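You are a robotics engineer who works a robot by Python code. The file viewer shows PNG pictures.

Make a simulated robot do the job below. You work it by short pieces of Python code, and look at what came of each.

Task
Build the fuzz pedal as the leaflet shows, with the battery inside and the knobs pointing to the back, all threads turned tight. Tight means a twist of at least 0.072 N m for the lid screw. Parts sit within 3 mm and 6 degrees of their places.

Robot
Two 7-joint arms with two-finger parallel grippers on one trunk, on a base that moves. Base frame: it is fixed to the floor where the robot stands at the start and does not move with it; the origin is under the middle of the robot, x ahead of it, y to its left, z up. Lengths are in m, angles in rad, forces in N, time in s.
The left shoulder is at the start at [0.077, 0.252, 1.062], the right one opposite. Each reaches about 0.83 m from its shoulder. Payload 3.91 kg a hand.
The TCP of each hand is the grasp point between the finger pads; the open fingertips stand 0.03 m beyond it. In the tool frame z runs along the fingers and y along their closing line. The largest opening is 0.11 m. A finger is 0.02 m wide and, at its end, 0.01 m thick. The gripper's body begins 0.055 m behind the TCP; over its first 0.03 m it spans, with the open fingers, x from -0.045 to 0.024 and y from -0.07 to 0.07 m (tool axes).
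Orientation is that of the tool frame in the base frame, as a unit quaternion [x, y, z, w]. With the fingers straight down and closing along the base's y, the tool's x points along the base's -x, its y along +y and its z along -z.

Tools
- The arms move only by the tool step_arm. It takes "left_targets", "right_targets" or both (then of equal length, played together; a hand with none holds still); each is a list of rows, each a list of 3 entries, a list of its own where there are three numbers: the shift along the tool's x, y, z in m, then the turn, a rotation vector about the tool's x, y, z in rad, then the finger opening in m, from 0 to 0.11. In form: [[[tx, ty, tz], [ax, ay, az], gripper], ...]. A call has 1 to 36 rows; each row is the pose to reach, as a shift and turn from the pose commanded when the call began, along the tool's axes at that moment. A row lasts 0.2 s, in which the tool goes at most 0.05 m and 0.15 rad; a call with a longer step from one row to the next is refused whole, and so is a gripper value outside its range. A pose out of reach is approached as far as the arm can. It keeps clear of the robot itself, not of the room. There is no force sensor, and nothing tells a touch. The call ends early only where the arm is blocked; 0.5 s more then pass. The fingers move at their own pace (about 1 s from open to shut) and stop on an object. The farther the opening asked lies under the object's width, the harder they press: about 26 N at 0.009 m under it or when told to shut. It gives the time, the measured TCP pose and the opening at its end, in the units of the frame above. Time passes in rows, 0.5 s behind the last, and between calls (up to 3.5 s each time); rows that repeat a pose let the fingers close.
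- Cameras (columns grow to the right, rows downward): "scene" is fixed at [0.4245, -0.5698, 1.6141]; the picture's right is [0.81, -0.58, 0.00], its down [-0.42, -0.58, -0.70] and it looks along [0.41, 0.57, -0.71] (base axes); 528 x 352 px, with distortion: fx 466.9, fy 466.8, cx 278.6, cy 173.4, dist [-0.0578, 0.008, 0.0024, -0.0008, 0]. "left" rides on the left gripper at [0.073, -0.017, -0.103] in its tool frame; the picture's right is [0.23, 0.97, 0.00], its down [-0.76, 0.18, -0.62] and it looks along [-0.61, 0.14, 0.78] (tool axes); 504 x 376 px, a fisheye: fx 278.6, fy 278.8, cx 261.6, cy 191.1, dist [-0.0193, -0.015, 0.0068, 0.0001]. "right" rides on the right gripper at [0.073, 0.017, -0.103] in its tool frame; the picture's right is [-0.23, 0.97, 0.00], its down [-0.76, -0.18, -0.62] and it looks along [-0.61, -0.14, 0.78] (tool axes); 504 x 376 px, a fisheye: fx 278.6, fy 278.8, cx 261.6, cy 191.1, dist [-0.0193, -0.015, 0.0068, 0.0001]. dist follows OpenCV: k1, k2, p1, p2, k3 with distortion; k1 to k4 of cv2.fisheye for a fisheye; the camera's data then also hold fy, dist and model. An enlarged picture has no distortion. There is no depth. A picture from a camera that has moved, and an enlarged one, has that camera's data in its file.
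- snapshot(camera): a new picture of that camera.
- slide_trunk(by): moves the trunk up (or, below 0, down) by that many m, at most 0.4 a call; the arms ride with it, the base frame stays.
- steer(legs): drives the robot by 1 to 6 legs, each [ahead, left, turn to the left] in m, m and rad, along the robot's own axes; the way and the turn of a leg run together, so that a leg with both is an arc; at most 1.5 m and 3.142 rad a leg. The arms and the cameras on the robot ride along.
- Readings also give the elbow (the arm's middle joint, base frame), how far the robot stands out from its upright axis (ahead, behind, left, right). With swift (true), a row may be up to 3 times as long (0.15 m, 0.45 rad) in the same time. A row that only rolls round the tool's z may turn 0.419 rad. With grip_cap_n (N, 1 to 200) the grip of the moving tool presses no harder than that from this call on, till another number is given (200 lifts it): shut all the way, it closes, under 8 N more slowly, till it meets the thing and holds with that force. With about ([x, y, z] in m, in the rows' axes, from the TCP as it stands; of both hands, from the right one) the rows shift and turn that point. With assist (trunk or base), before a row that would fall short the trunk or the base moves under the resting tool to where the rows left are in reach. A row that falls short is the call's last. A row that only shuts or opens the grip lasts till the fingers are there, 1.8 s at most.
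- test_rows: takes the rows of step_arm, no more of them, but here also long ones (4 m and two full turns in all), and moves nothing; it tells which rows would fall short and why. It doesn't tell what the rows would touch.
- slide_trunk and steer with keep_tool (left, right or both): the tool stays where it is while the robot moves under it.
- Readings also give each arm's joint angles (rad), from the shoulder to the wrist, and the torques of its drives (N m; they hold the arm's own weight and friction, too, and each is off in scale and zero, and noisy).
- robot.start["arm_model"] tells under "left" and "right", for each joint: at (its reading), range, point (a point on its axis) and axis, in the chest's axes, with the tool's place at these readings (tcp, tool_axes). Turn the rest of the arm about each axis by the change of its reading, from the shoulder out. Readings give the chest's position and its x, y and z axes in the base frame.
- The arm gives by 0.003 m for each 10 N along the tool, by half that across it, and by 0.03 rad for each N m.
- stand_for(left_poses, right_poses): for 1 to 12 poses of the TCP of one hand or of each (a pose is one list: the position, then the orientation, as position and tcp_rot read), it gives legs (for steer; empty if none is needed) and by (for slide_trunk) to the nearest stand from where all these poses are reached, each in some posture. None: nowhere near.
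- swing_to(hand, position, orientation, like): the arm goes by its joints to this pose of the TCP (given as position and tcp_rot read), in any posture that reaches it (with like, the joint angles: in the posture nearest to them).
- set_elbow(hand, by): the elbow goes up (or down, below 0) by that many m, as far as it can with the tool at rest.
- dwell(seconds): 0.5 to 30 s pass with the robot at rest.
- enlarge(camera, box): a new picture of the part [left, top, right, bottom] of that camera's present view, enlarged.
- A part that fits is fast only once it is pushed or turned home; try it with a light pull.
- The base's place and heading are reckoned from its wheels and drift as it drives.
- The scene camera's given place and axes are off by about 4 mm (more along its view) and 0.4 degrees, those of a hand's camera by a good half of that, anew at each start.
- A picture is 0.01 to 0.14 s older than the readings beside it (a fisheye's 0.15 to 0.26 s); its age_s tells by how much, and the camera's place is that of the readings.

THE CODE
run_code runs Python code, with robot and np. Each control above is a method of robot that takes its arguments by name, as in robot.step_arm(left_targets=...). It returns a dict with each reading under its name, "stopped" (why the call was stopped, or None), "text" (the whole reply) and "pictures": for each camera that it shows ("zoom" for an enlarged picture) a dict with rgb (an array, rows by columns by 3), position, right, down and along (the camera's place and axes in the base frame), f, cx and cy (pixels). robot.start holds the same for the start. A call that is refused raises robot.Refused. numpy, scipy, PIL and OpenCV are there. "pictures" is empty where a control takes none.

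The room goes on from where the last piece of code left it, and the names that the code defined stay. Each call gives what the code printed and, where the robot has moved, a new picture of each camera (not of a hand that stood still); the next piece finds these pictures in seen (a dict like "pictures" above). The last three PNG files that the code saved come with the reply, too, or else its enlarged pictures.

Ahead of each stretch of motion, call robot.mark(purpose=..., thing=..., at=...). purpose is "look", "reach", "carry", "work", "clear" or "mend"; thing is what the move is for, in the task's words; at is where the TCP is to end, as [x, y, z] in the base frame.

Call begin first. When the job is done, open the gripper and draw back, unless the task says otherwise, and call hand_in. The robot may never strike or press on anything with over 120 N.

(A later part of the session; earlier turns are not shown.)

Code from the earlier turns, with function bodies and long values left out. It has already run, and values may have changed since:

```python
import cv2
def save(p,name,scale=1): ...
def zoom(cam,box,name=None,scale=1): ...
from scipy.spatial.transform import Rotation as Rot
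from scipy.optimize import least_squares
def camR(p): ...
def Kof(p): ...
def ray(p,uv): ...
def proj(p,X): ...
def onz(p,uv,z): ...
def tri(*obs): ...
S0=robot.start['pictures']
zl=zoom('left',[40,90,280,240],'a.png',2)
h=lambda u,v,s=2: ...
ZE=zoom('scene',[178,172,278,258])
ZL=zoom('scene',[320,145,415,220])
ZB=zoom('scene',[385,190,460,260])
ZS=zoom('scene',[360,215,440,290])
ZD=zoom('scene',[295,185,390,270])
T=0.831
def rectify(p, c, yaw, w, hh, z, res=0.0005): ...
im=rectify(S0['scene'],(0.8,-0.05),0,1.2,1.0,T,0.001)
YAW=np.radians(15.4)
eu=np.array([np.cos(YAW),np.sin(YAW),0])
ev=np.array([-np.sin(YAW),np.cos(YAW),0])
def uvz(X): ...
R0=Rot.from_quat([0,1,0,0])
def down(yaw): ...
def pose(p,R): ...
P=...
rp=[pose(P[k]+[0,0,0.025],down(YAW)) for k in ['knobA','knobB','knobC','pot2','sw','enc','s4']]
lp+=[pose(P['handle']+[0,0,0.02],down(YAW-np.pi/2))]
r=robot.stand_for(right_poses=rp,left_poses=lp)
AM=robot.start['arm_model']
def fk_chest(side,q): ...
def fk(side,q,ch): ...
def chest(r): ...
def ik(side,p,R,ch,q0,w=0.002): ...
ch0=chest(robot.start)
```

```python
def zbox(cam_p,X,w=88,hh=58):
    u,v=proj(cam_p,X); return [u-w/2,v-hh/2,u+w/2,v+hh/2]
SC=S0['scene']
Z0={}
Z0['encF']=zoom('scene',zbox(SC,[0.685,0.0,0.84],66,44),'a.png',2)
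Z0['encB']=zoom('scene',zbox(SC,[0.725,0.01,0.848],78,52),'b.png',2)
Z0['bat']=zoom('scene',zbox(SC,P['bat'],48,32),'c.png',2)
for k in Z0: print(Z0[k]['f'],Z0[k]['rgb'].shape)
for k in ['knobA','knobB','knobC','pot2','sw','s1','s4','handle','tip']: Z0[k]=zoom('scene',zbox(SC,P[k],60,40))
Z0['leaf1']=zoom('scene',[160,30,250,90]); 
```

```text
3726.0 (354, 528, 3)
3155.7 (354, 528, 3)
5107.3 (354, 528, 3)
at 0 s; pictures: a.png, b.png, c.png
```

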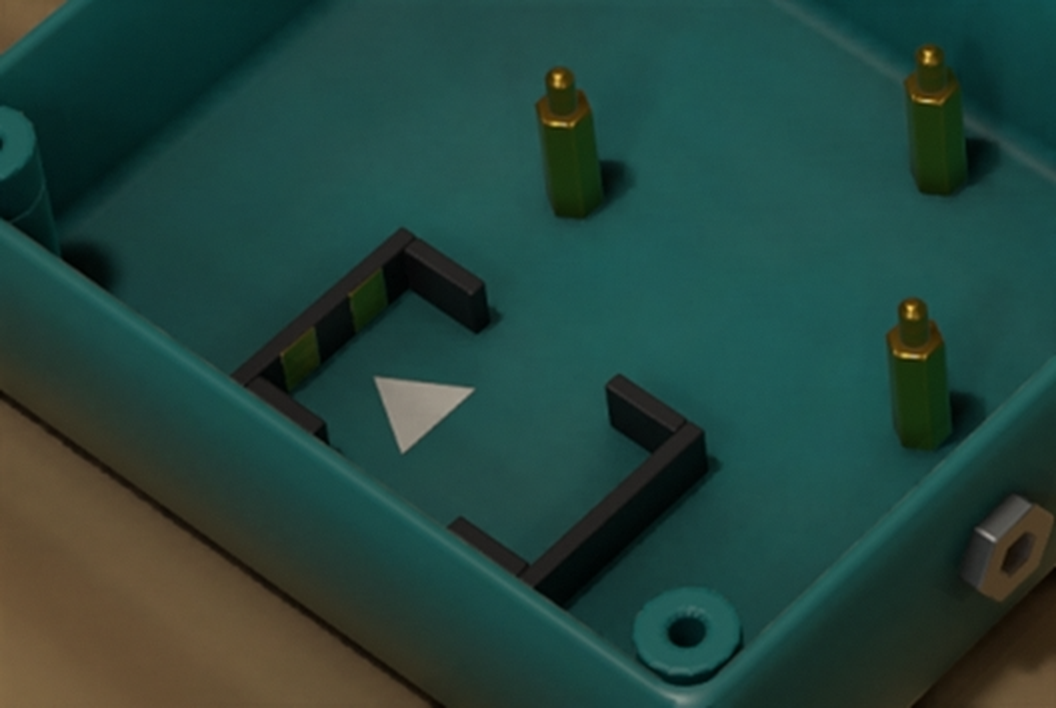

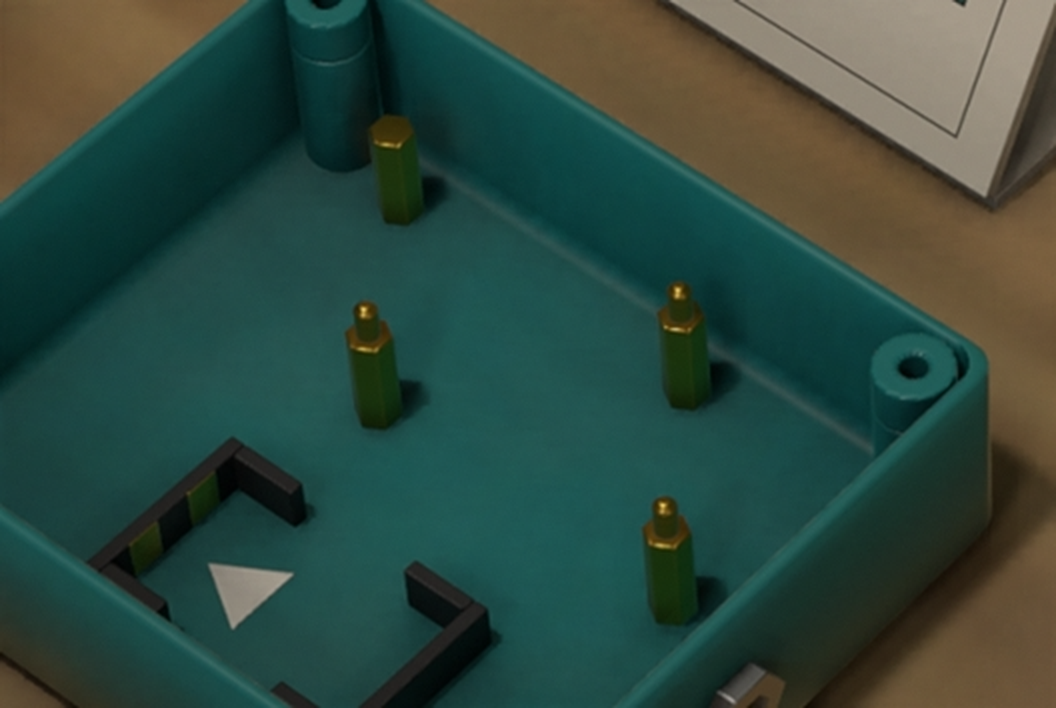

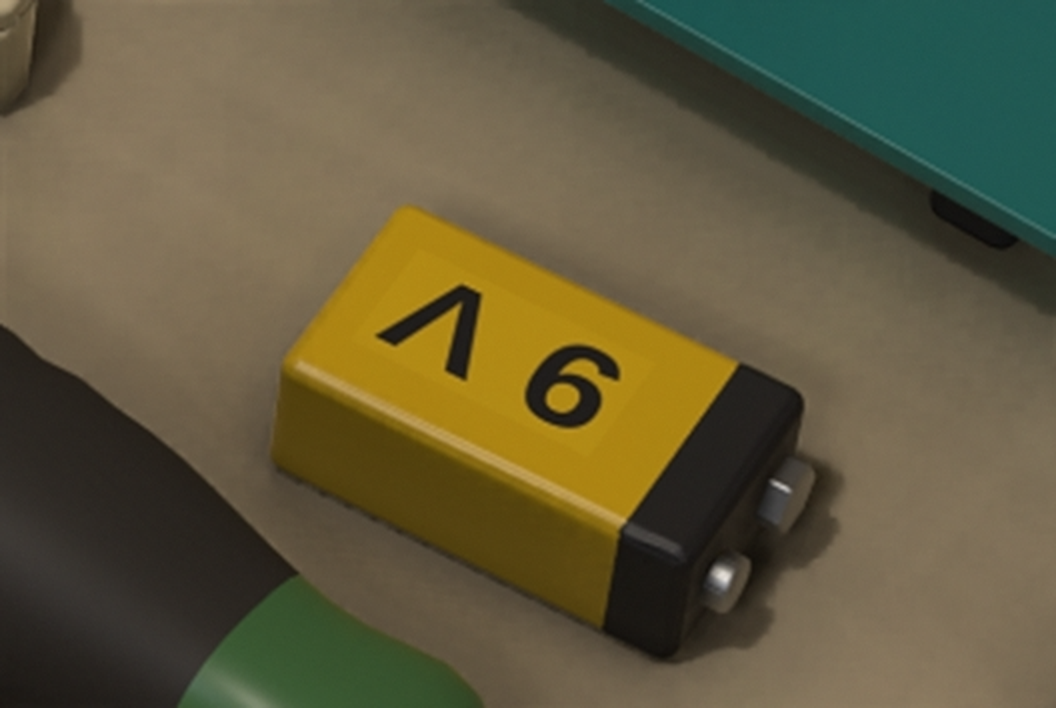

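```python
zb=0.866
B=np.array([onz(ZE,h(*uv),zb) for uv in [(463,80),(191,303),(819,304),(552,553)]])
Ec=B.mean(0); du=(B[0]-B[1]+B[2]-B[3])/2; dv=(B[0]-B[2]+B[1]-B[3])/2
print(Ec,np.linalg.norm(du),np.linalg.norm(dv),np.degrees(np.arctan2(du[1],du[0])),np.degrees(np.arctan2(-dv[0],dv[1])))
Ey=np.radians(15.7)
def loc(X,c=None,y=None):
    c=Ec if c is None else c; y=Ey if y is None else y
    return Rot.from_euler('z',-y).apply(np.array(X)-c)*1000
def vert(p,uv,xy):
    o,d=ray(p,uv); t=(np.array(xy[:2])-o[:2])@d[:2]/(d[:2]@d[:2]); return o+t*d
print('boss bottom',vert(ZE,h(472,166),B[0]))
zf=0.833
a,b=Z0['encF'],Z0['encB']
for n,base,sh,top in [('FL',(578,198),(564,107),(558,74)),('BR',(941,175),(933,86),(930,52)),('FR',(924,428),(915,339),(912,306))]:
    X=onz(a,h(*base),zf); print(n,loc(X),loc(vert(a,h(*sh),X)),loc(vert(a,h(*top),X)))
X=onz(b,h(404,208),zf); print('flat',loc(X),loc(vert(b,h(392,131),X)))
X=onz(a,h(708,467),zf); Xt=vert(a,h(705,431),X); print('holder BR',loc(X),loc(Xt))
for n,uv in dict(BLout=(404,228),BLin=(407,250),BLend_in=(470,295),BLend_out=(486,282),BRend_out=(621,374),BRend_in=(605,387),BRin=(668,438),FRin=(528,568),FRend_in=(462,517),FRend_out=(447,530),FLin=(262,375),FLend_in=(326,422)).items(): print(n,loc(onz(a,h(*uv),Xt[2])))
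for uv in [(375,377),(474,388),(403,452)]: print('tri',loc(onz(a,h(*uv),zf)))
for uv in [(466,49),(146,304),(866,298),(556,597)]: print('corner',loc(onz(ZE,h(*uv),zb)))
for uv in [(355,450),(300,172),(700,452),(660,167)]: print('wall',loc(onz(ZE,h(*uv),zb)))
c=Z0['bat']
for uv in [(406,203),(281,362),(808,397),(686,562)]: print('bat',uvz(onz(c,h(*uv),0.851)))
print(vert(c,h(605,630),onz(c,h(620,530),0.851)))
# board
for n,uv in dict(hFL=(377,393),hBR=(618,433),hFR=(601,599),cFL=(243,301),cFR=(606,634),cBR=(761,530)).items(): print(n,onz(ZB,h(*uv),0.835))
```

```text
[0.7006 0.008  0.866 ] 0.09997718470417592 0.12519613409856012 15.782240847012881 15.581815810638194
boss bottom [0.7314 0.0822 0.8317]
FL [ 10.2218  16.2893 -33.    ] [ 10.0076  16.4752 -13.9253] [ 9.8398 16.6206 -7.1091]
BR [ 44.0753 -19.4946 -33.    ] [ 43.9565 -19.3749 -14.3876] [ 43.9172 -19.3352  -7.4063]
FR [ 10.0857 -46.4932 -33.    ] [  9.9237 -46.3323 -14.2369] [  9.8955 -46.3043  -7.4151]
flat [ 44.4631  43.3724 -33.    ] [ 44.1473  43.6528 -14.0212]
holder BR [-12.5088 -28.6149 -33.    ] [-12.3982 -28.7149 -25.3815]
BLout [-12.3627  26.0413 -25.3815]
BLin [-14.8404  23.0662 -25.3815]
BLend_in [-15.1443  11.1319 -25.3815]
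BLend_out [-12.2117  11.0134 -25.3815]
BRend_out [-12.3459 -13.6607 -25.3815]
BRend_in [-15.2462 -13.5054 -25.3815]
BRin [-16.2683 -25.725  -25.3815]
FRin [-42.992  -26.0304 -25.3815]
FRend_in [-42.388  -13.6957 -25.3815]
FRend_out [-45.1133 -13.6438 -25.3815]
FLin [-42.003   23.1058 -25.3815]
FLend_in [-42.3116  11.0123 -25.3815]
tri [-29.1125  16.1158 -33.    ]
tri [-22.228    4.5583 -33.    ]
tri [-35.7916   4.423  -33.    ]
corner [59.0629 70.0963  0.    ]
corner [-57.2906  71.1961   0.    ]
corner [ 58.8402 -70.6279   0.    ]
corner [-58.9656 -72.1609   0.    ]
wall [-57.4307  -3.5596   0.    ]
wall [-0.7981 73.034   0.    ]
wall [ -4.8355 -70.2278   0.    ]
wall [59.6847  0.342   0.    ]
bat [ 0.8475 -0.3607  0.851 ]
bat [ 0.8231 -0.3625  0.851 ]
bat [ 0.8514 -0.4043  0.851 ]
bat [ 0.8269 -0.406   0.851 ]
[ 0.9028 -0.1655  0.8357]
hFL [ 0.9956 -0.2395  0.835 ]
hBR [ 1.0285 -0.2758  0.835 ]
hFR [ 0.9937 -0.302   0.835 ]
cFL [ 0.9906 -0.2057  0.835 ]
cFR [ 0.9881 -0.3084  0.835 ]
cBR [ 1.0333 -0.3095  0.835 ]
at 0 s; pictures: none, as the robot has not moved
```

```python
pr=S0['right']; save(pr,'a.png',2)
for n,uv,z in [('tableR corner',(27,112),0.75),('tableR corner',(27,112),0.83),('leg foot',(160,68),0),('chair',(105,130),0),('chair2',(165,155),0),('bench leg FR',(218,115),0),('bench leg FL',(432,25),0),('shelf',(225,128),0.15)]:
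    X=onz(pr,uv,z); print(n,X,uvz(X))
for uv in [(200,250),(350,200),(500,125)]: print('edge',uvz(onz(pr,uv,0.83)))
for uv in [(0,197),(500,176),(1000,166)]: print('edgeL',uvz(onz(zl,h(*uv),0.83)))
def chest_at(x,y,th,ch=ch0):
    Rz=Rot.from_euler('z',th).as_matrix(); return np.array([x,y,0])+Rz@ch[0],Rz@ch[1]
qR0=np.array(robot.start['right_joint angles']); qL0=np.array(robot.start['left_joint angles'])
for u0,v0,tr in [(0.215,-0.32,20),(0.215,-0.33,25)]:
    b=u0*eu+v0*ev; ch=chest_at(b[0],b[1],YAW+np.radians(tr)); print(b,tr)
    for k,dy in [('bat',90),('bat',-90),('enc',90),('enc',-90),('pot2',75),('pot2',-105),('sw',0),('sw',90),('knobB',0),('knobC',0),('handle',90),('handle',-90)]:
        q,e,er=ik('right',P[k]+[0,0,0.025],down(YAW+np.radians(dy)),ch,qR0); print('R',k,dy,q.round(2),round(e,4),round(er,3))
    for bb in B:
        q,e,er=ik('left',bb+[0,0,0.2],down(YAW),ch,qL0); print('L',q.round(2),round(e,4),round(er,3))
```

```text
tableR corner [ 0.2561 -0.6213  0.75  ] [ 0.0819 -0.667   0.75  ]
tableR corner [ 0.2545 -0.5249  0.83  ] [ 0.106  -0.5736  0.83  ]
leg foot [ 0.3855 -0.6281  0.    ] [ 0.2048 -0.7079  0.    ]
chair [ 0.5722 -1.0357  0.    ] [ 0.2767 -1.1504  0.    ]
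chair2 [ 0.8011 -0.7742  0.    ] [ 0.5668 -0.9592  0.    ]
bench leg FR [ 0.6707 -0.4506  0.    ] [ 0.5269 -0.6125  0.    ]
bench leg FL [0.3981 0.576  0.    ] [0.5367 0.4496 0.    ]
shelf [ 0.6755 -0.4016  0.15  ] [ 0.5446 -0.5666  0.15  ]
edge [ 0.4777 -0.4916  0.83  ]
edge [ 0.4915 -0.2249  0.83  ]
edge [0.4767 0.0652 0.83  ]
edgeL [ 0.4793 -0.246   0.83  ]
edgeL [ 0.4798 -0.0575  0.83  ]
edgeL [0.4838 0.1257 0.83  ]
[ 0.2923 -0.2514  0.    ] 20
R bat 90 [ 2.64  0.69 -2.29  1.96 -1.57  1.09 -3.  ] 0.0606 0.284
R bat -90 [ 1.89  0.77 -1.2   1.6  -1.74  1.77 -0.44] 0.0 0.0
R enc 90 [ 2.02  0.29 -1.38  1.71 -1.66  1.74 -2.96] 0.0 0.0
R enc -90 [ 1.94  0.27 -1.29  1.71 -1.73  1.82  0.17] 0.0 0.0
R pot2 75 [ 2.77  0.84 -2.57  1.85 -1.59  0.99 -3.  ] 0.0722 0.351
R pot2 -105 [ 1.9   0.95 -1.19  1.36 -1.75  1.72 -0.58] 0.0 0.0
R sw 0 [ 2.02  0.59 -1.35  1.17 -1.72  1.68 -2.23] 0.0 0.0
R sw 90 [ 2.65  0.54 -2.43  1.77 -1.57  0.91 -3.  ] 0.0769 0.384
R knobB 0 [ 2.05  0.71 -1.36  0.87 -1.72  1.65 -2.65] 0.0001 0.0
R knobC 0 [ 1.8   1.27 -1.17  1.96 -1.63  1.68 -2.13] 0.0 0.0
R handle 90 [ 2.42  0.73 -1.95  1.98 -1.57  1.34 -3.  ] 0.0444 0.192
R handle -90 [ 1.86  0.74 -1.19  1.76 -1.73  1.8  -0.26] 0.0 0.0
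L [ 2.38  0.12 -1.33  1.19 -1.44  1.91 -2.37] 0.0 0.0
L [ 2.35  0.32 -1.25  1.68 -1.31  1.93 -2.05] 0.0 0.0
L [ 2.42 -0.18 -1.34  1.   -1.42  1.87 -2.26] 0.0 0.0
L [ 2.4   0.01 -1.28  1.53 -1.3   1.87 -1.89] 0.0 0.0
[ 0.2949 -0.2611  0.    ] 25
R bat 90 [ 2.66  0.8  -2.31  2.   -1.57  1.14 -3.  ] 0.0565 0.259
R bat -90 [ 1.85  0.89 -1.17  1.69 -1.73  1.77 -0.39] 0.0 0.0
R enc 90 [ 2.    0.38 -1.36  1.77 -1.66  1.75 -2.9 ] 0.0 0.0
R enc -90 [ 1.92  0.36 -1.26  1.77 -1.72  1.84  0.23] 0.0 0.0
R pot2 75 [ 2.81  0.98 -2.57  1.89 -1.61  1.09 -3.  ] 0.07 0.331
R pot2 -105 [ 1.85  1.09 -1.16  1.46 -1.72  1.71 -0.54] 0.0 0.0
R sw 0 [ 1.98  0.72 -1.31  1.29 -1.72  1.69 -2.17] 0.0 0.0
R sw 90 [ 2.68  0.65 -2.45  1.81 -1.57  0.95 -3.  ] 0.0727 0.359
R knobB 0 [ 2.01  0.87 -1.31  1.02 -1.72  1.66 -2.58] 0.0001 0.0
R knobC 0 [ 1.79  1.41 -1.19  2.03 -1.6   1.64 -2.1 ] 0.0 0.0
R handle 90 [ 2.41  0.85 -1.93  2.02 -1.57  1.38 -3.  ] 0.0393 0.166
R handle -90 [ 1.83  0.86 -1.16  1.84 -1.72  1.79 -0.21] 0.0 0.0
L [ 2.4  -0.   -1.34  1.05 -1.45  1.89 -2.48] 0.0 0.0
L [ 2.36  0.23 -1.26  1.59 -1.33  1.92 -2.14] 0.0 0.0
L [ 2.44 -0.3  -1.34  0.85 -1.43  1.86 -2.37] 0.0001 0.0
L [ 2.41 -0.07 -1.28  1.45 -1.32  1.86 -1.98] 0.0 0.0
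at 0 s; pictures: a.png
```

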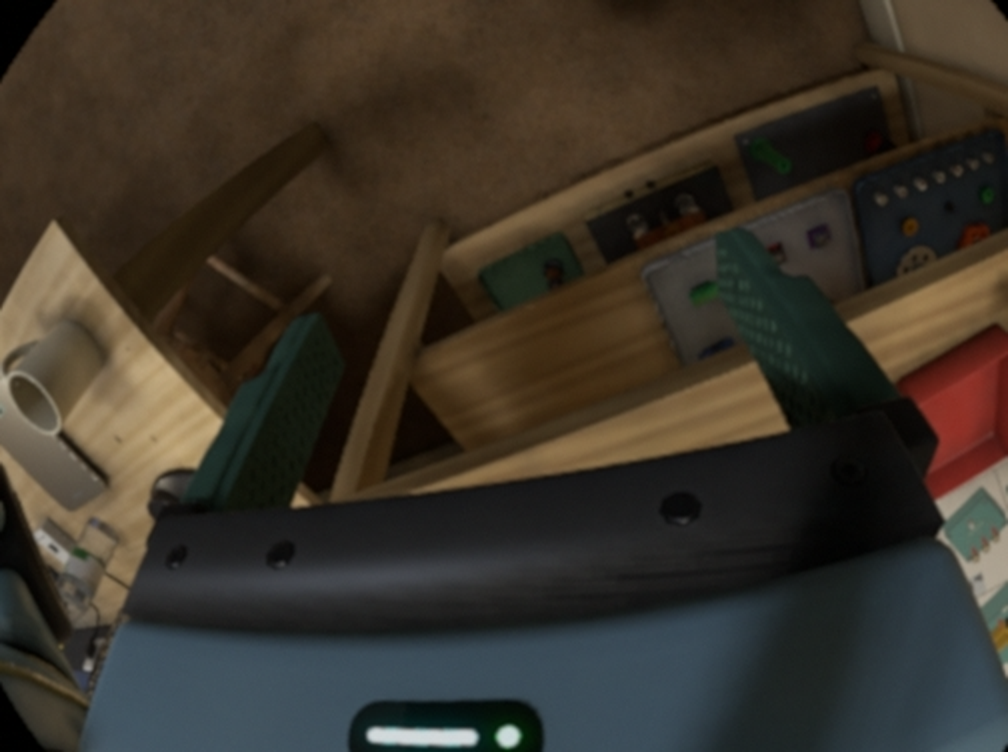

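```python
za=zoom('scene',[400,180,528,352],'a.png',2)
save(np.ascontiguousarray(np.clip(S0['left']['rgb'][170:376,0:150].astype(float)*1.6,0,255).astype(np.uint8)),'b.png',4)
save(np.ascontiguousarray(np.clip(S0['right']['rgb'][100:376,0:200].astype(float)*1.3,0,255).astype(np.uint8)),'c.png',4)
for z in [0.75,0.83,0.9,1.0,1.1]:
    print(z,uvz(onz(SC,(524,192),z)),uvz(onz(SC,(430,350),z)))
```

```text
0.75 [ 1.2586 -0.6536  0.75  ] [ 0.7324 -0.6503  0.75  ]
0.83 [ 1.166  -0.6544  0.83  ] [ 0.6885 -0.6513  0.83  ]
0.9 [ 1.0849 -0.6551  0.9   ] [ 0.65   -0.6523  0.9   ]
1.0 [ 0.9691 -0.6561  1.    ] [ 0.5951 -0.6537  1.    ]
1.1 [ 0.8533 -0.6571  1.1   ] [ 0.5402 -0.655   1.1   ]
at 0 s; pictures: a.png, b.png, c.png
```

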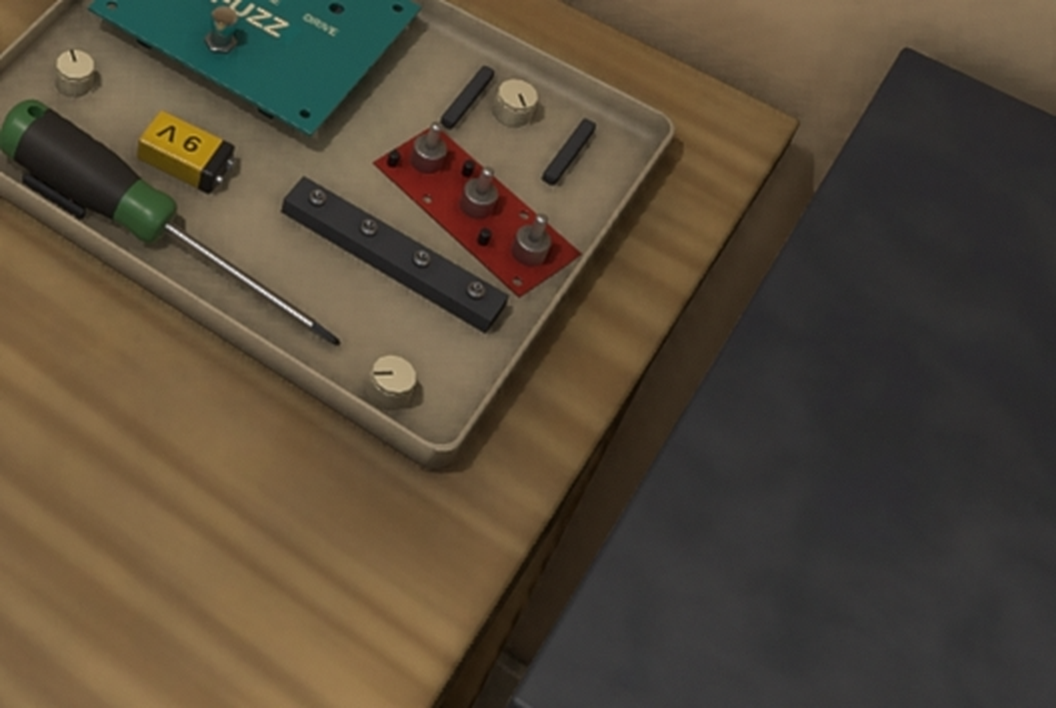

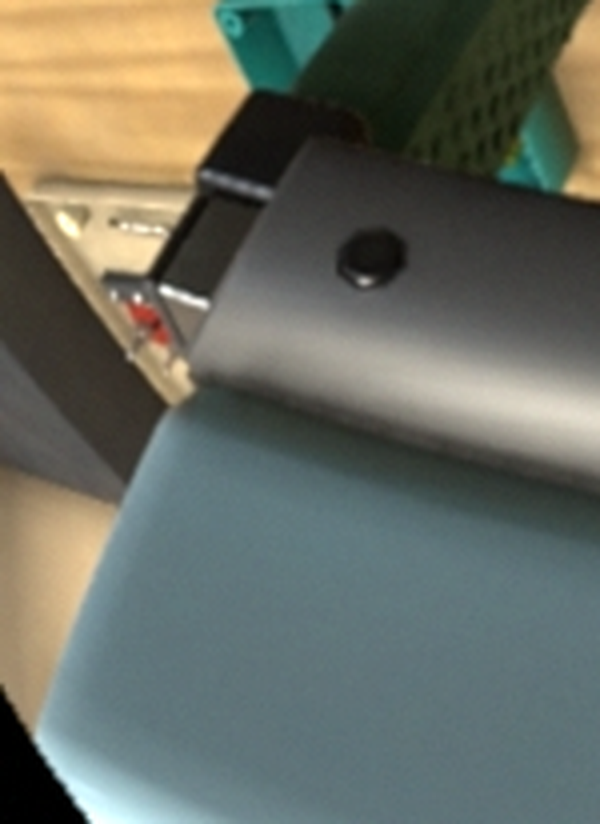

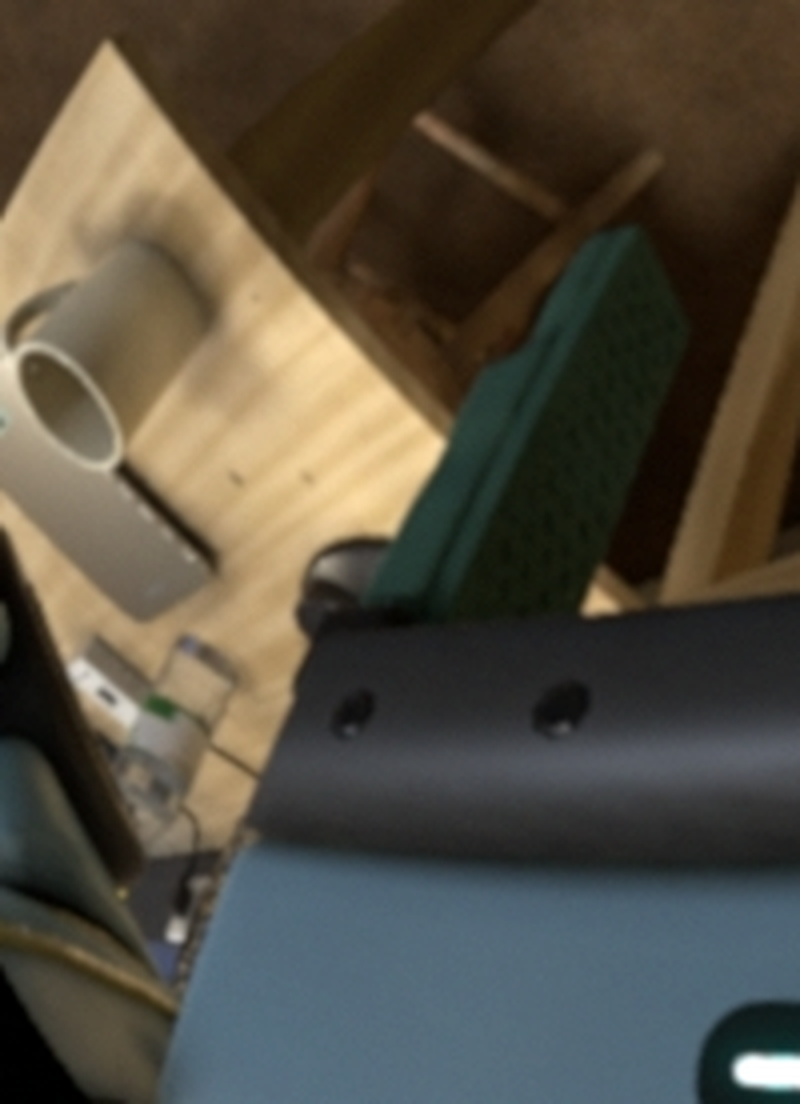

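```python
def onv(p,uv,v):
    o,d=ray(p,uv); t=(v-o@ev)/(d@ev); return uvz(o+t*d)
print(onv(S0['left'],(0,254),-0.655),onv(S0['left'],(15,277),-0.655),onv(S0['left'],(28,293),-0.655))
for z in [0.75,0.8]:
    print('desk edge',uvz(onz(pr,(27,110),z)),uvz(onz(pr,(110,208),z)),uvz(onz(pr,(158,250),z)),'mug',uvz(onz(pr,(38,175),z)),'dark',uvz(onz(pr,(88,248),z)))
b=np.array([0.295,-0.235]); ch=chest_at(b[0],b[1],np.radians(33))
print('elbow now',uvz(ch[0]+ch[1]@ch0[1].T@(np.array(robot.start['right_elbow'])-ch0[0])))
for k,dy in [('bat',-85),('pot2',-105),('knobB',0),('knobC',0),('s4',-90),('handle',-90),('enc',90)]:
    q,e,er=ik('right',P[k]+[0,0,0.025],down(YAW+np.radians(dy)),ch,qR0); print('R',k,dy,q.round(2),round(e,4),'elbow',uvz(fk('right',q,ch)[2][3]))
```

```text
[ 0.8454 -0.655   0.8926] [ 0.9374 -0.655   0.9047] [ 1.015  -0.655   0.9101]
desk edge [ 0.0793 -0.6633  0.75  ] [ 0.3566 -0.6651  0.75  ] [ 0.5076 -0.6573  0.75  ] mug [ 0.1919 -0.7767  0.75  ] dark [ 0.4191 -0.8528  0.75  ]
desk edge [ 0.0947 -0.6054  0.8   ] [ 0.3361 -0.607   0.8   ] [ 0.4676 -0.6002  0.8   ] mug [ 0.1927 -0.7042  0.8   ] dark [ 0.3905 -0.7704  0.8   ]
elbow now [ 0.6874 -0.6256  1.0799]
R bat -85 [ 1.89  0.75 -1.21  1.61 -1.74  1.77 -0.54] 0.0 elbow [ 0.679  -0.6409  1.0105]
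R pot2 -105 [ 1.9   0.92 -1.2   1.35 -1.75  1.72 -0.61] 0.0 elbow [ 0.6564 -0.6911  1.022 ]
R knobB 0 [ 2.06  0.68 -1.37  0.85 -1.72  1.64 -2.67] 0.0001 elbow [ 0.6916 -0.6151  1.0468]
R knobC 0 [ 1.8   1.24 -1.17  1.95 -1.64  1.69 -2.15] 0.0 elbow [ 0.588  -0.7741  1.03  ]
R s4 -90 [ 1.83  1.11 -1.16  1.64 -1.7   1.72 -0.76] 0.0 elbow [ 0.6187 -0.7427  1.0219]
R handle -90 [ 1.86  0.73 -1.2   1.77 -1.73  1.8  -0.27] 0.0 elbow [ 0.6801 -0.6335  1.0017]
R enc 90 [ 2.02  0.27 -1.38  1.73 -1.65  1.74 -2.97] 0.0 elbow [ 0.7013 -0.4821  1.031 ]
at 0 s; pictures: none, as the robot has not moved
```

```python
phi=np.radians(33); d=np.array([0.293,-0.233])
V=np.array([[np.sin(phi),-(1-np.cos(phi))],[1-np.cos(phi),np.sin(phi)]])/phi
a=np.linalg.solve(V,d); print(a)
hand_after=np.r_[d+Rot.from_euler('z',phi).apply([0.3225,-0.1737,0])[:2],1.035]
robot.mark(purpose='reach',thing='battery',at=[float(x) for x in hand_after])
r=robot.steer(legs=[[float(a[0]),float(a[1]),float(phi)]]); print(r['text']); LAST=r
```

```text
[ 0.2178 -0.3109]
time_s: 3.6
left_position: [0.5524, 0.2039, 1.0702]
left_tcp_rot: [-0.282, 0.959, -0.001, 0.001]
left_grip_width: 0.11
left_joint angles: [2.332, 0.819, -1.196, 1.89, -1.255, 2.011, -1.972]
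left_joint torques: [11.63, -3.15, 9.54, 0.24, 0.05, -0.06, 0.27]
left_elbow: [0.3062, 0.3352, 1.1236]
right_position: [0.6641, -0.2097, 1.0331]
right_tcp_rot: [-0.282, 0.959, 0.0, 0.0]
right_grip_width: 0.1102
right_joint angles: [2.136, 0.691, -0.932, 2.347, -1.087, 2.011, -1.374]
right_joint torques: [13.81, -0.75, 5.04, -4.17, -0.06, -0.18, 0.03]
right_elbow: [0.836, -0.4248, 1.0792]
trunk travel left (down, up): [-0.325, 0.189]
robot x, y, heading: [0.3012, -0.239, 0.569]
stands out: [0.5, 0.311, 0.551, 0.523]
chest position: [0.3503, -0.2047, 1.0725]
chest axes: [[0.7115, 0.457, -0.5338], [-0.5403, 0.8415, 0.0001], [0.4492, 0.2883, 0.8456]]
at 4 s; pictures: scene, right, left
```

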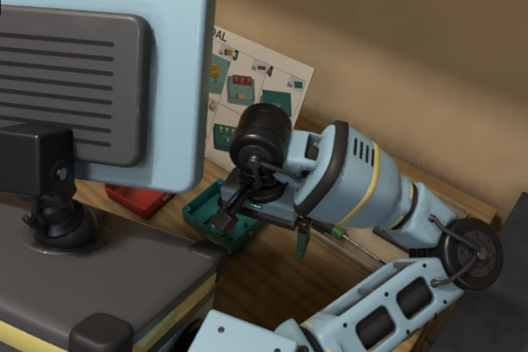

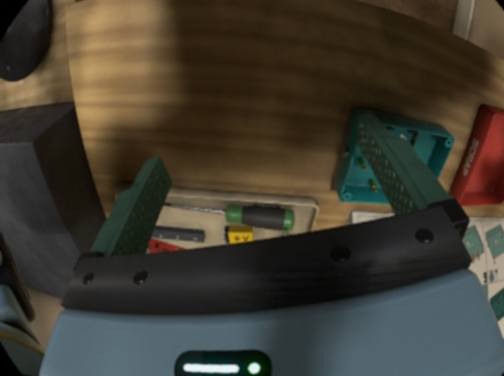

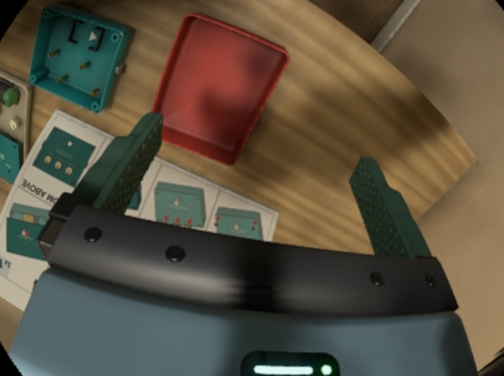

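```python
SEEN1=dict(seen)
def tool(r,side): return np.array(r[side+'_position']),Rot.from_quat(r[side+'_tcp_rot'])
def look(cam,p,X,size,name=None,scale=2):
    X=np.array(X,float); u,v=proj(p,X); dist=np.linalg.norm(X-p['position']); w=max(size/dist*p['f'],24)
    Hh,Ww=p['rgb'].shape[:2]
    box=[max(0,u-w/2),max(0,v-w/2),min(Ww,u+w/2),min(Hh,v+w/2)]
    z=zoom(cam,np.round(box),name,scale); return z
L1e=look('left',seen['left'],Ec-[0,0,0.01],0.17,'a.png')
R1e=look('right',seen['right'],Ec-[0,0,0.01],0.17,'b.png')
R1t=look('right',seen['right'],P['bat']-0.04*ev,0.22,'c.png')
for z in [L1e,R1e,R1t]: print(z['rgb'].shape,z['f'])
print(proj(L1e,B)*2,proj(R1e,B)*2)
print('dark thing',uvz(tri((S0['right'],(88,248)),(seen['right'],(15,35)))[0]),tri((S0['right'],(88,248)),(seen['right'],(15,35))))
print('cab corner',uvz(onz(seen['right'],(35,141),0.91)))
```

```text
(504, 504, 3) 270.2
(504, 504, 3) 753.1
(504, 504, 3) 888.5
[[785.0442 978.825 ]
 [811.8663 798.0865]
 [514.6718 854.199 ]
 [479.4025 610.1272]] [[586.7837 753.9639]
 [842.5411 371.4214]
 [ 70.2663 725.374 ]
 [220.8059 330.3547]]
dark thing [ 0.4801 -0.9746  0.6485] (array([ 0.7216, -0.8121,  0.6485]), [0.0274, 0.0274])
cab corner [ 0.6342 -0.6451  0.91  ]
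at 4 s; pictures: a.png, b.png, c.png
```

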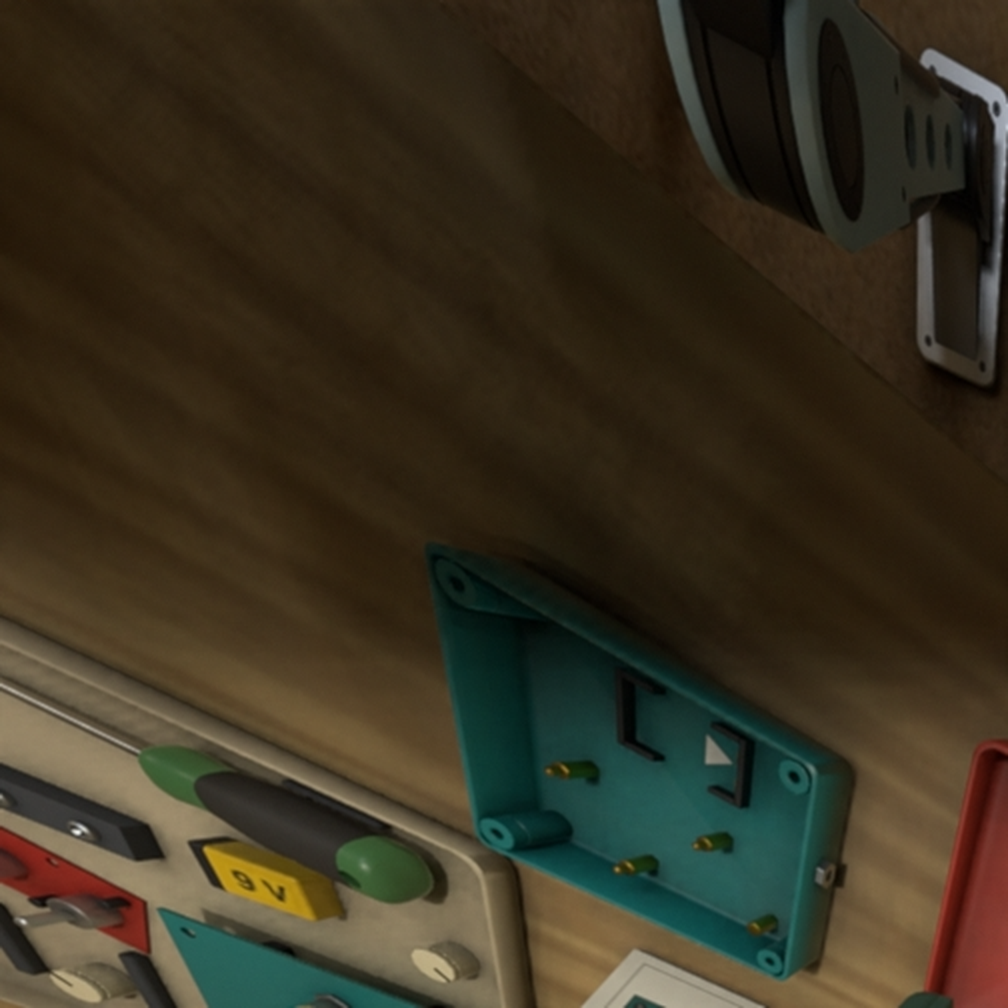

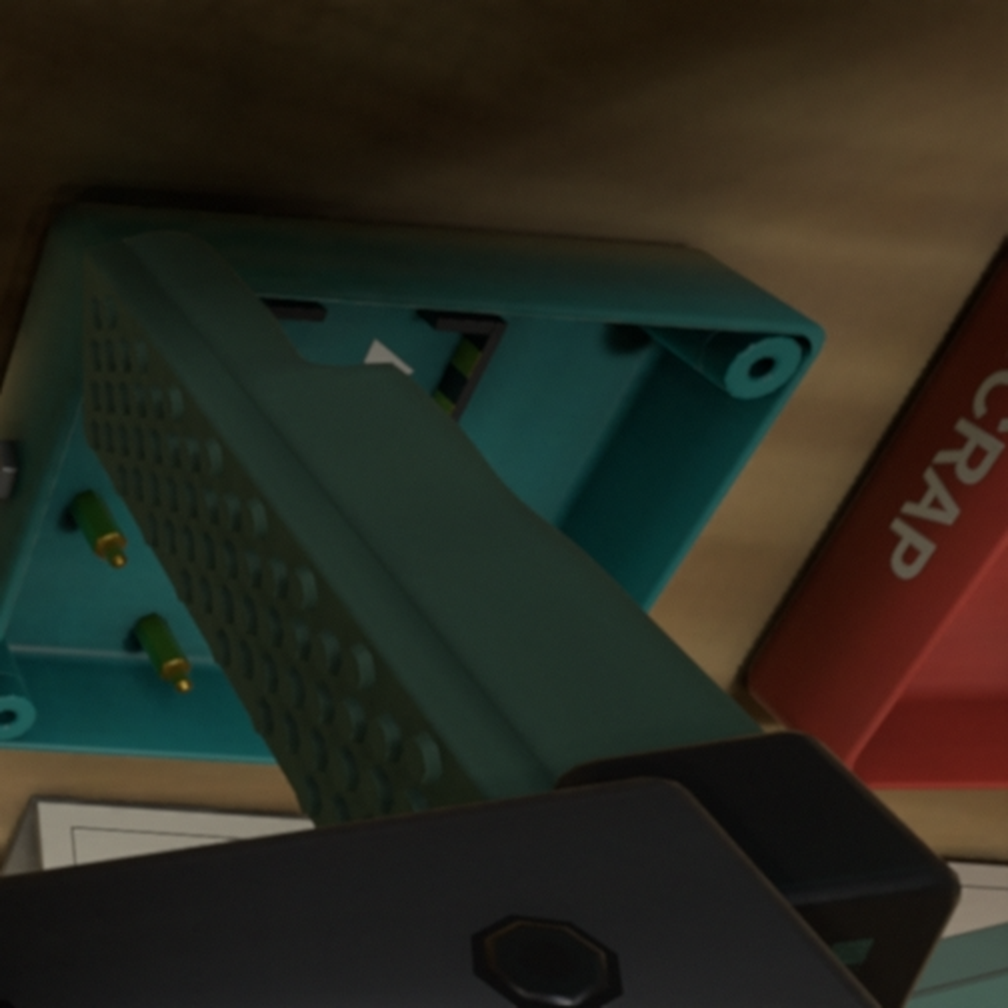

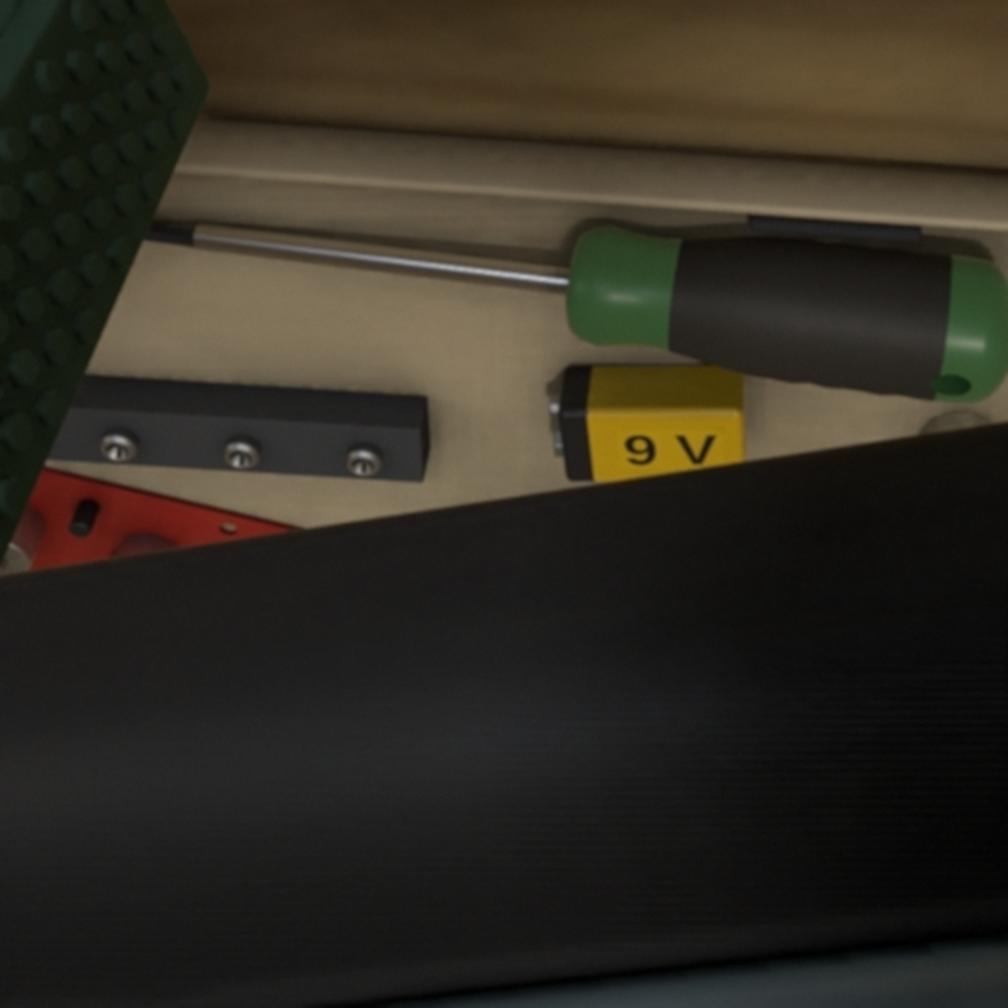

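```python
CAL={'scene':np.zeros(6),'left':np.zeros(6),'right':np.zeros(6)}
# nominal mounts
MNT={}
for s in ['left','right']:
    sg=-1 if s=='left' else 1
    al=np.array([-0.073,-sg*0.017,0.0]); 
    pp=S0[s]; tp,tR=tool(robot.start,s)
    print(s,tR.inv().apply(pp['position']-tp),(tR.inv().as_matrix()@camR(pp)).T)
    tp,tR=tool(LAST,s); pp=seen[s]
    print(s,tR.inv().apply(pp['position']-tp),(tR.inv().as_matrix()@camR(pp)).T)
def orth(M):
    U,_,Vt=np.linalg.svd(M); return U@Vt
def cal(p,cam,c=None):
    c=CAL[cam] if c is None else c
    q=dict(p); R=orth(camR(p)); q['position']=np.array(p['position'])+R@c[:3]; R2=R@Rot.from_rotvec(c[3:]).as_matrix()
    q['right'],q['down'],q['along']=R2[:,0],R2[:,1],R2[:,2]; return q
def zoom_at(cam,X,size):
    p=robot.snapshot(camera=cam)['pictures'][cam] if cam not in CUR else CUR[cam]
    pc=cal(p,cam); X=np.array(X,float)
    cc=(X-pc['position'])@camR(pc)
    if cc[2]<0.02: return None
    dirs=np.array([[1,0,0],[-1,0,0],[0,1,0],[0,-1,0],[0,0,1],[0,0,-1]])*size*0.55
    uv=proj(pc,X+dirs); c=proj(pc,X); w=max(np.abs(uv-c).max(),14)
    Hh,Ww=p['rgb'].shape[:2]
    if not(0<c[0]<Ww and 0<c[1]<Hh): return None
    box=[max(0,c[0]-w),max(0,c[1]-w),min(Ww,c[0]+w),min(Hh,c[1]+w)]
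    z=zoom(cam,np.round(box)); z['cam']=cam; z['pose']=POSEID[0]; return z
CUR=dict(seen); POSEID=[1]
def rect_crop(z,X,size,n=240,yaw=None):
    yaw=YAW if yaw is None else yaw
    return rectify(cal(z,z['cam']),X,yaw,size*(1+1e-9),size*(1+1e-9),X[2],size/n)
def crop_to_X(X,size,n,px,yaw=None):
    yaw=YAW if yaw is None else yaw
    ex=np.array([np.cos(yaw),np.sin(yaw),0]); ey=np.array([-np.sin(yaw),np.cos(yaw),0])
    return np.array(X)-(px[1]-n/2)*size/n*ex-(px[0]-n/2)*size/n*ey
from scipy import ndimage as ndi
def fit_circle(im,rmin,rmax,sign,search,c0=None,chan=None):
    g=im.astype(float).mean(2) if chan is None else im.astype(float)@np.array(chan,float)
    n=g.shape[0]; gy=ndi.gaussian_filter(g,1.8,order=(1,0)); gx=ndi.gaussian_filter(g,1.8,order=(0,1))
    th=np.linspace(0,2*np.pi,48,endpoint=False); cs,sn=np.cos(th),np.sin(th)
    c0=np.array([n/2,n/2]) if c0 is None else np.array(c0,float)
    def score(cx,cy,r):
        x=cx[...,None]+r[...,None]*cs; y=cy[...,None]+r[...,None]*sn
        v=ndi.map_coordinates(gx,[y,x],order=1)*cs+ndi.map_coordinates(gy,[y,x],order=1)*sn
        v=np.abs(v) if sign==0 else v*sign
        return (np.sign(v)*np.sqrt(np.abs(v))).mean(-1)
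    st=max(1.5,search/30)
    cx,cy,r=np.meshgrid(c0[0]+np.arange(-search,search+.1,st),c0[1]+np.arange(-search,search+.1,st),np.arange(rmin,rmax+.1,1.5),indexing='ij')
    s=score(cx,cy,r); i=np.unravel_index(s.argmax(),s.shape); b=[cx[i],cy[i],r[i]]
    dd=np.arange(-2,2.1,0.25); cx,cy,r=np.meshgrid(b[0]+dd,b[1]+dd,b[2]+dd,indexing='ij')
    s=score(cx,cy,r); i=np.unravel_index(s.argmax(),s.shape); return np.array([cx[i],cy[i]]),r[i],s[i]
def mosaic(ims,name,cols=5):
    n=ims[0].shape[0]; cols=min(cols,len(ims)); rows=(len(ims)+cols-1)//cols; M=np.zeros((rows*n,cols*ims[0].shape[1],3),np.uint8)
    for i,im in enumerate(ims): M[i//cols*n:i//cols*n+n,i%cols*im.shape[1]:(i%cols+1)*im.shape[1]]=im
    save(M,name)
def bright(im):
    return np.ascontiguousarray(np.clip(255*(im.astype(float)/max(np.percentile(im,99.5),30))**0.8,0,255).astype(np.uint8))
KIND={'boss':(0.0016,0.0026,1),'screw':(0.0036,0.0050,0),'lh':(0.0022,0.0032,0),'ph':(0.0033,0.0046,1),'bh':(0.0018,0.0028,0),'knob':(0.0090,0.0115,-1)}
PT={}; OBS=[]; PEND=[]
def measure(cam,name,kind,X=None,size=0.02,search=0.004,z=None,n=200):
    X=PT[name] if X is None else np.array(X)
    z=zoom_at(cam,X,size) if z is None else z
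    if z is None: return None
    im=rect_crop(z,X,size,n); k=n/size; r0,r1,sg=KIND[kind]
    c,r,s=fit_circle(im,r0*k,r1*k,sg,search*k,chan=[-1,0.5,0.5] if kind in('lh','bh') else None)
    Xm=crop_to_X(X,size,n,c); o=dict(name=name,z={kk:v for kk,v in z.items() if kk!='rgb'},uv=proj(cal(z,z['cam']),Xm),X=Xm,r=r/k,s=s)
    im=bright(im); cv2.circle(im,(int(c[0]*16),int(c[1]*16)),int(r*16),(255,0,255),1,cv2.LINE_AA,4); cv2.drawMarker(im,(n//2,n//2),(255,255,0),0,8)
    cv2.putText(im,'%d %s %s %.1f'%(len(PEND),cam[0],name,r/k*2000),(2,12),0,0.42,(255,255,255)); o['im']=im; PEND.append(o); return o
def showpend(name='a.png',cols=6): mosaic([o['im'] for o in PEND],name,cols)
def accept(skip=()):
    for i,o in enumerate(PEND):
        if i not in skip: OBS.append({k:v for k,v in o.items() if k!='im'})
    PEND.clear()
for nme,X in zip(['bBL','bFL','bBR','bFR'],B): PT[nme]=X.copy()
for nme,uv in dict(s1=(104,386),s2=(232,463),s3=(364,540),s4=(499,618)).items(): PT[nme]=onz(ZB,h(*uv),0.848)
for nme,uv in dict(lBL=(402,119),lFL=(175,341),lBR=(840,348),lFR=(623,594),p1=(444,213),p2=(569,279),p3=(697,348)).items(): PT[nme]=onz(ZL,h(*uv),0.843)
for nme,uv in dict(hFL=(377,393),hBR=(618,433),hFR=(601,599)).items(): PT[nme]=onz(ZB,h(*uv),0.835)
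PT['kA']=P['knobA'];PT['kB']=P['knobB'];PT['kC']=P['knobC']
def tag(z,cam,pose): z['cam']=cam; z['pose']=pose; return z
for z in [ZE,ZL,ZB,ZS,ZD]+list(Z0.values()): tag(z,'scene',0)
for nme in ['bBL','bFL','bBR','bFR']: measure('scene',nme,'boss',z=ZE,search=0.002)
for nme in ['s1','s2','s3','s4']: measure('scene',nme,'screw',z=ZB,search=0.002)
for nme in ['lBL','lFL','lBR','lFR']: measure('scene',nme,'lh',z=ZL,search=0.002)
for nme in ['p1','p2','p3']: measure('scene',nme,'ph',z=ZL,search=0.002)
for nme in ['hFL','hBR','hFR']: measure('scene',nme,'bh',z=ZB,search=0.002)
for nme,z in [('kA',ZD),('kB',ZB),('kC',ZS)]: measure('scene',nme,'knob',z=z,size=0.036,search=0.003)
showpend()
```

```text
left [ 0.0745 -0.017  -0.1023] [[ 0.2271  0.9739 -0.0018]
 [-0.7596  0.176  -0.6261]
 [-0.6095  0.1437  0.7797]]
left [ 0.0734 -0.017  -0.1028] [[ 0.2259  0.9742 -0.0035]
 [-0.7622  0.1746 -0.6234]
 [-0.6068  0.1436  0.7819]]
right [ 0.0738  0.0174 -0.1012] [[-0.2274  0.9738 -0.0014]
 [-0.7607 -0.1786 -0.6241]
 [-0.6081 -0.1408  0.7813]]
right [ 0.0725  0.0167 -0.1035] [[-0.228   0.9736  0.0006]
 [-0.7621 -0.1782 -0.6225]
 [-0.6061 -0.1424  0.7826]]
at 4 s; pictures: a.png
```

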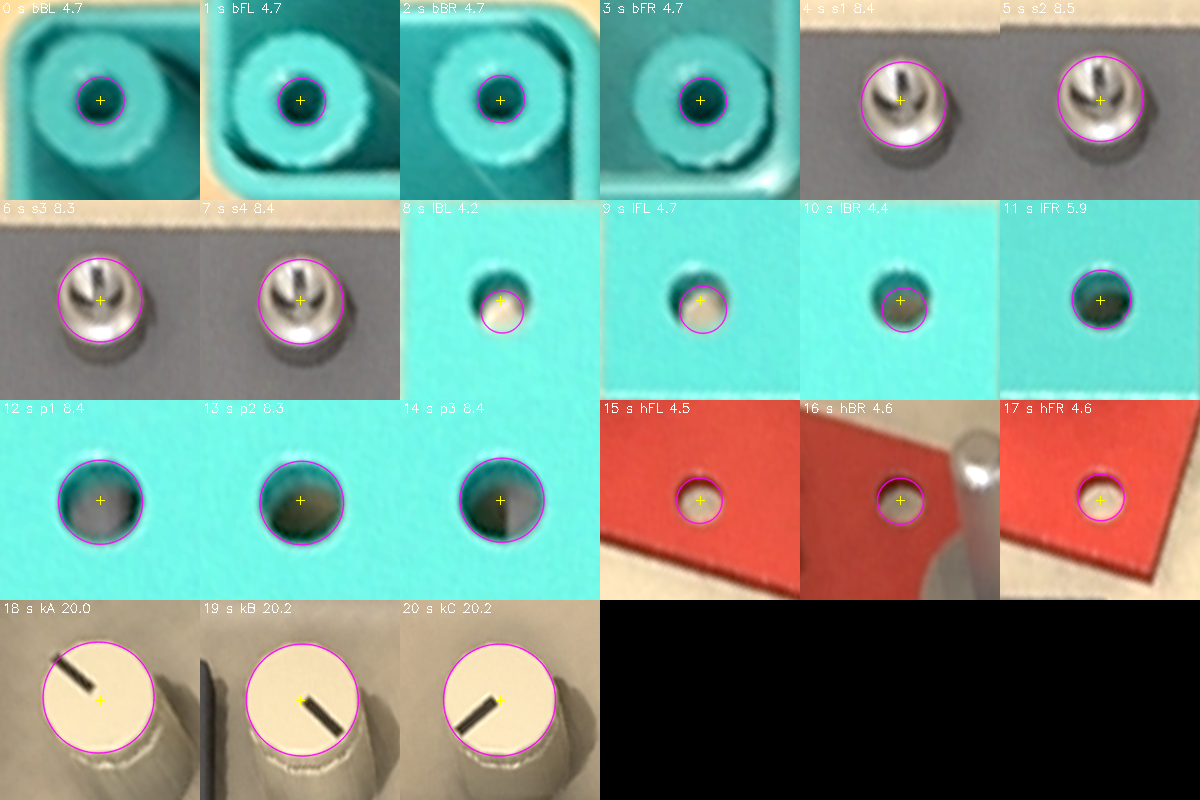

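```python
accept(skip=(8,9,10,11))
KIND['lh']=(0.0028,0.0032,1); KIND['boss']=(0.0020,0.0026,1); KIND['screw']=(0.0039,0.0045,0); KIND['ph']=(0.0039,0.0045,1); KIND['bh']=(0.0021,0.0025,0); KIND['knob']=(0.0097,0.0104,-1)
CHAN={'lh':[0,0.5,0.5],'ph':[0,0.5,0.5],'bh':[1,-0.5,-0.5]}
def measure(cam,name,kind,X=None,size=0.02,search=0.004,z=None,n=200):
    X=PT[name] if X is None else np.array(X)
    z=zoom_at(cam,X,size) if z is None else z
    if z is None: return None
    im=rect_crop(z,X,size,n); k=n/size; r0,r1,sg=KIND[kind]
    c,r,s=fit_circle(im,r0*k,r1*k,sg,search*k,chan=CHAN.get(kind))
    Xm=crop_to_X(X,size,n,c); o=dict(name=name,z={kk:v for kk,v in z.items() if kk!='rgb'},uv=proj(cal(z,z['cam']),Xm),X=Xm,r=r/k,s=s)
    im=bright(im); cv2.circle(im,(int(c[0]*16),int(c[1]*16)),int(r*16),(255,0,255),1,cv2.LINE_AA,4); cv2.drawMarker(im,(n//2,n//2),(255,255,0),0,8)
    cv2.putText(im,'%d %s %s %.1f'%(len(PEND),cam[0],name,r/k*2000),(2,12),0,0.42,(255,255,255)); o['im']=im; PEND.append(o); return o
for nme in ['lBL','lFL','lBR','lFR']: measure('scene',nme,'lh',z=ZL,search=0.002)
offR=onz(R1e,h(762,367),0.866)-PT['bFL']; offL=onz(L1e,h(794,776),0.866)-PT['bFL']; print(offR,offL,onz(R1e,h(8,716),0.866)-PT['bBR'],onz(R1t,h(364,462),0.848)-PT['s1'])
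for nme in ['bFL','bBR']: measure('right',nme,'boss',X=PT[nme]+offR)
for nme in ['s1','s2','s3']: measure('right',nme,'screw',X=PT[nme]+offR,size=0.024,search=0.007)
measure('right','hFL','bh',X=PT['hFL']+offR,size=0.024,search=0.007)
for nme in ['bBL','bFL','bBR','bFR']: measure('left',nme,'boss',X=PT[nme]+offL,search=0.006)
measure('left','kA','knob',X=PT['kA']+offL,size=0.045,search=0.01)
measure('left','lFL','lh',X=PT['lFL']+offL,size=0.03,search=0.01)
showpend()
```

```text
[ 0.0045 -0.0159  0.    ] [-0.0025 -0.0098  0.    ] [ 0.0023 -0.0154 -0.    ] [-0.0029 -0.0132  0.    ]
at 4 s; pictures: a.png
```

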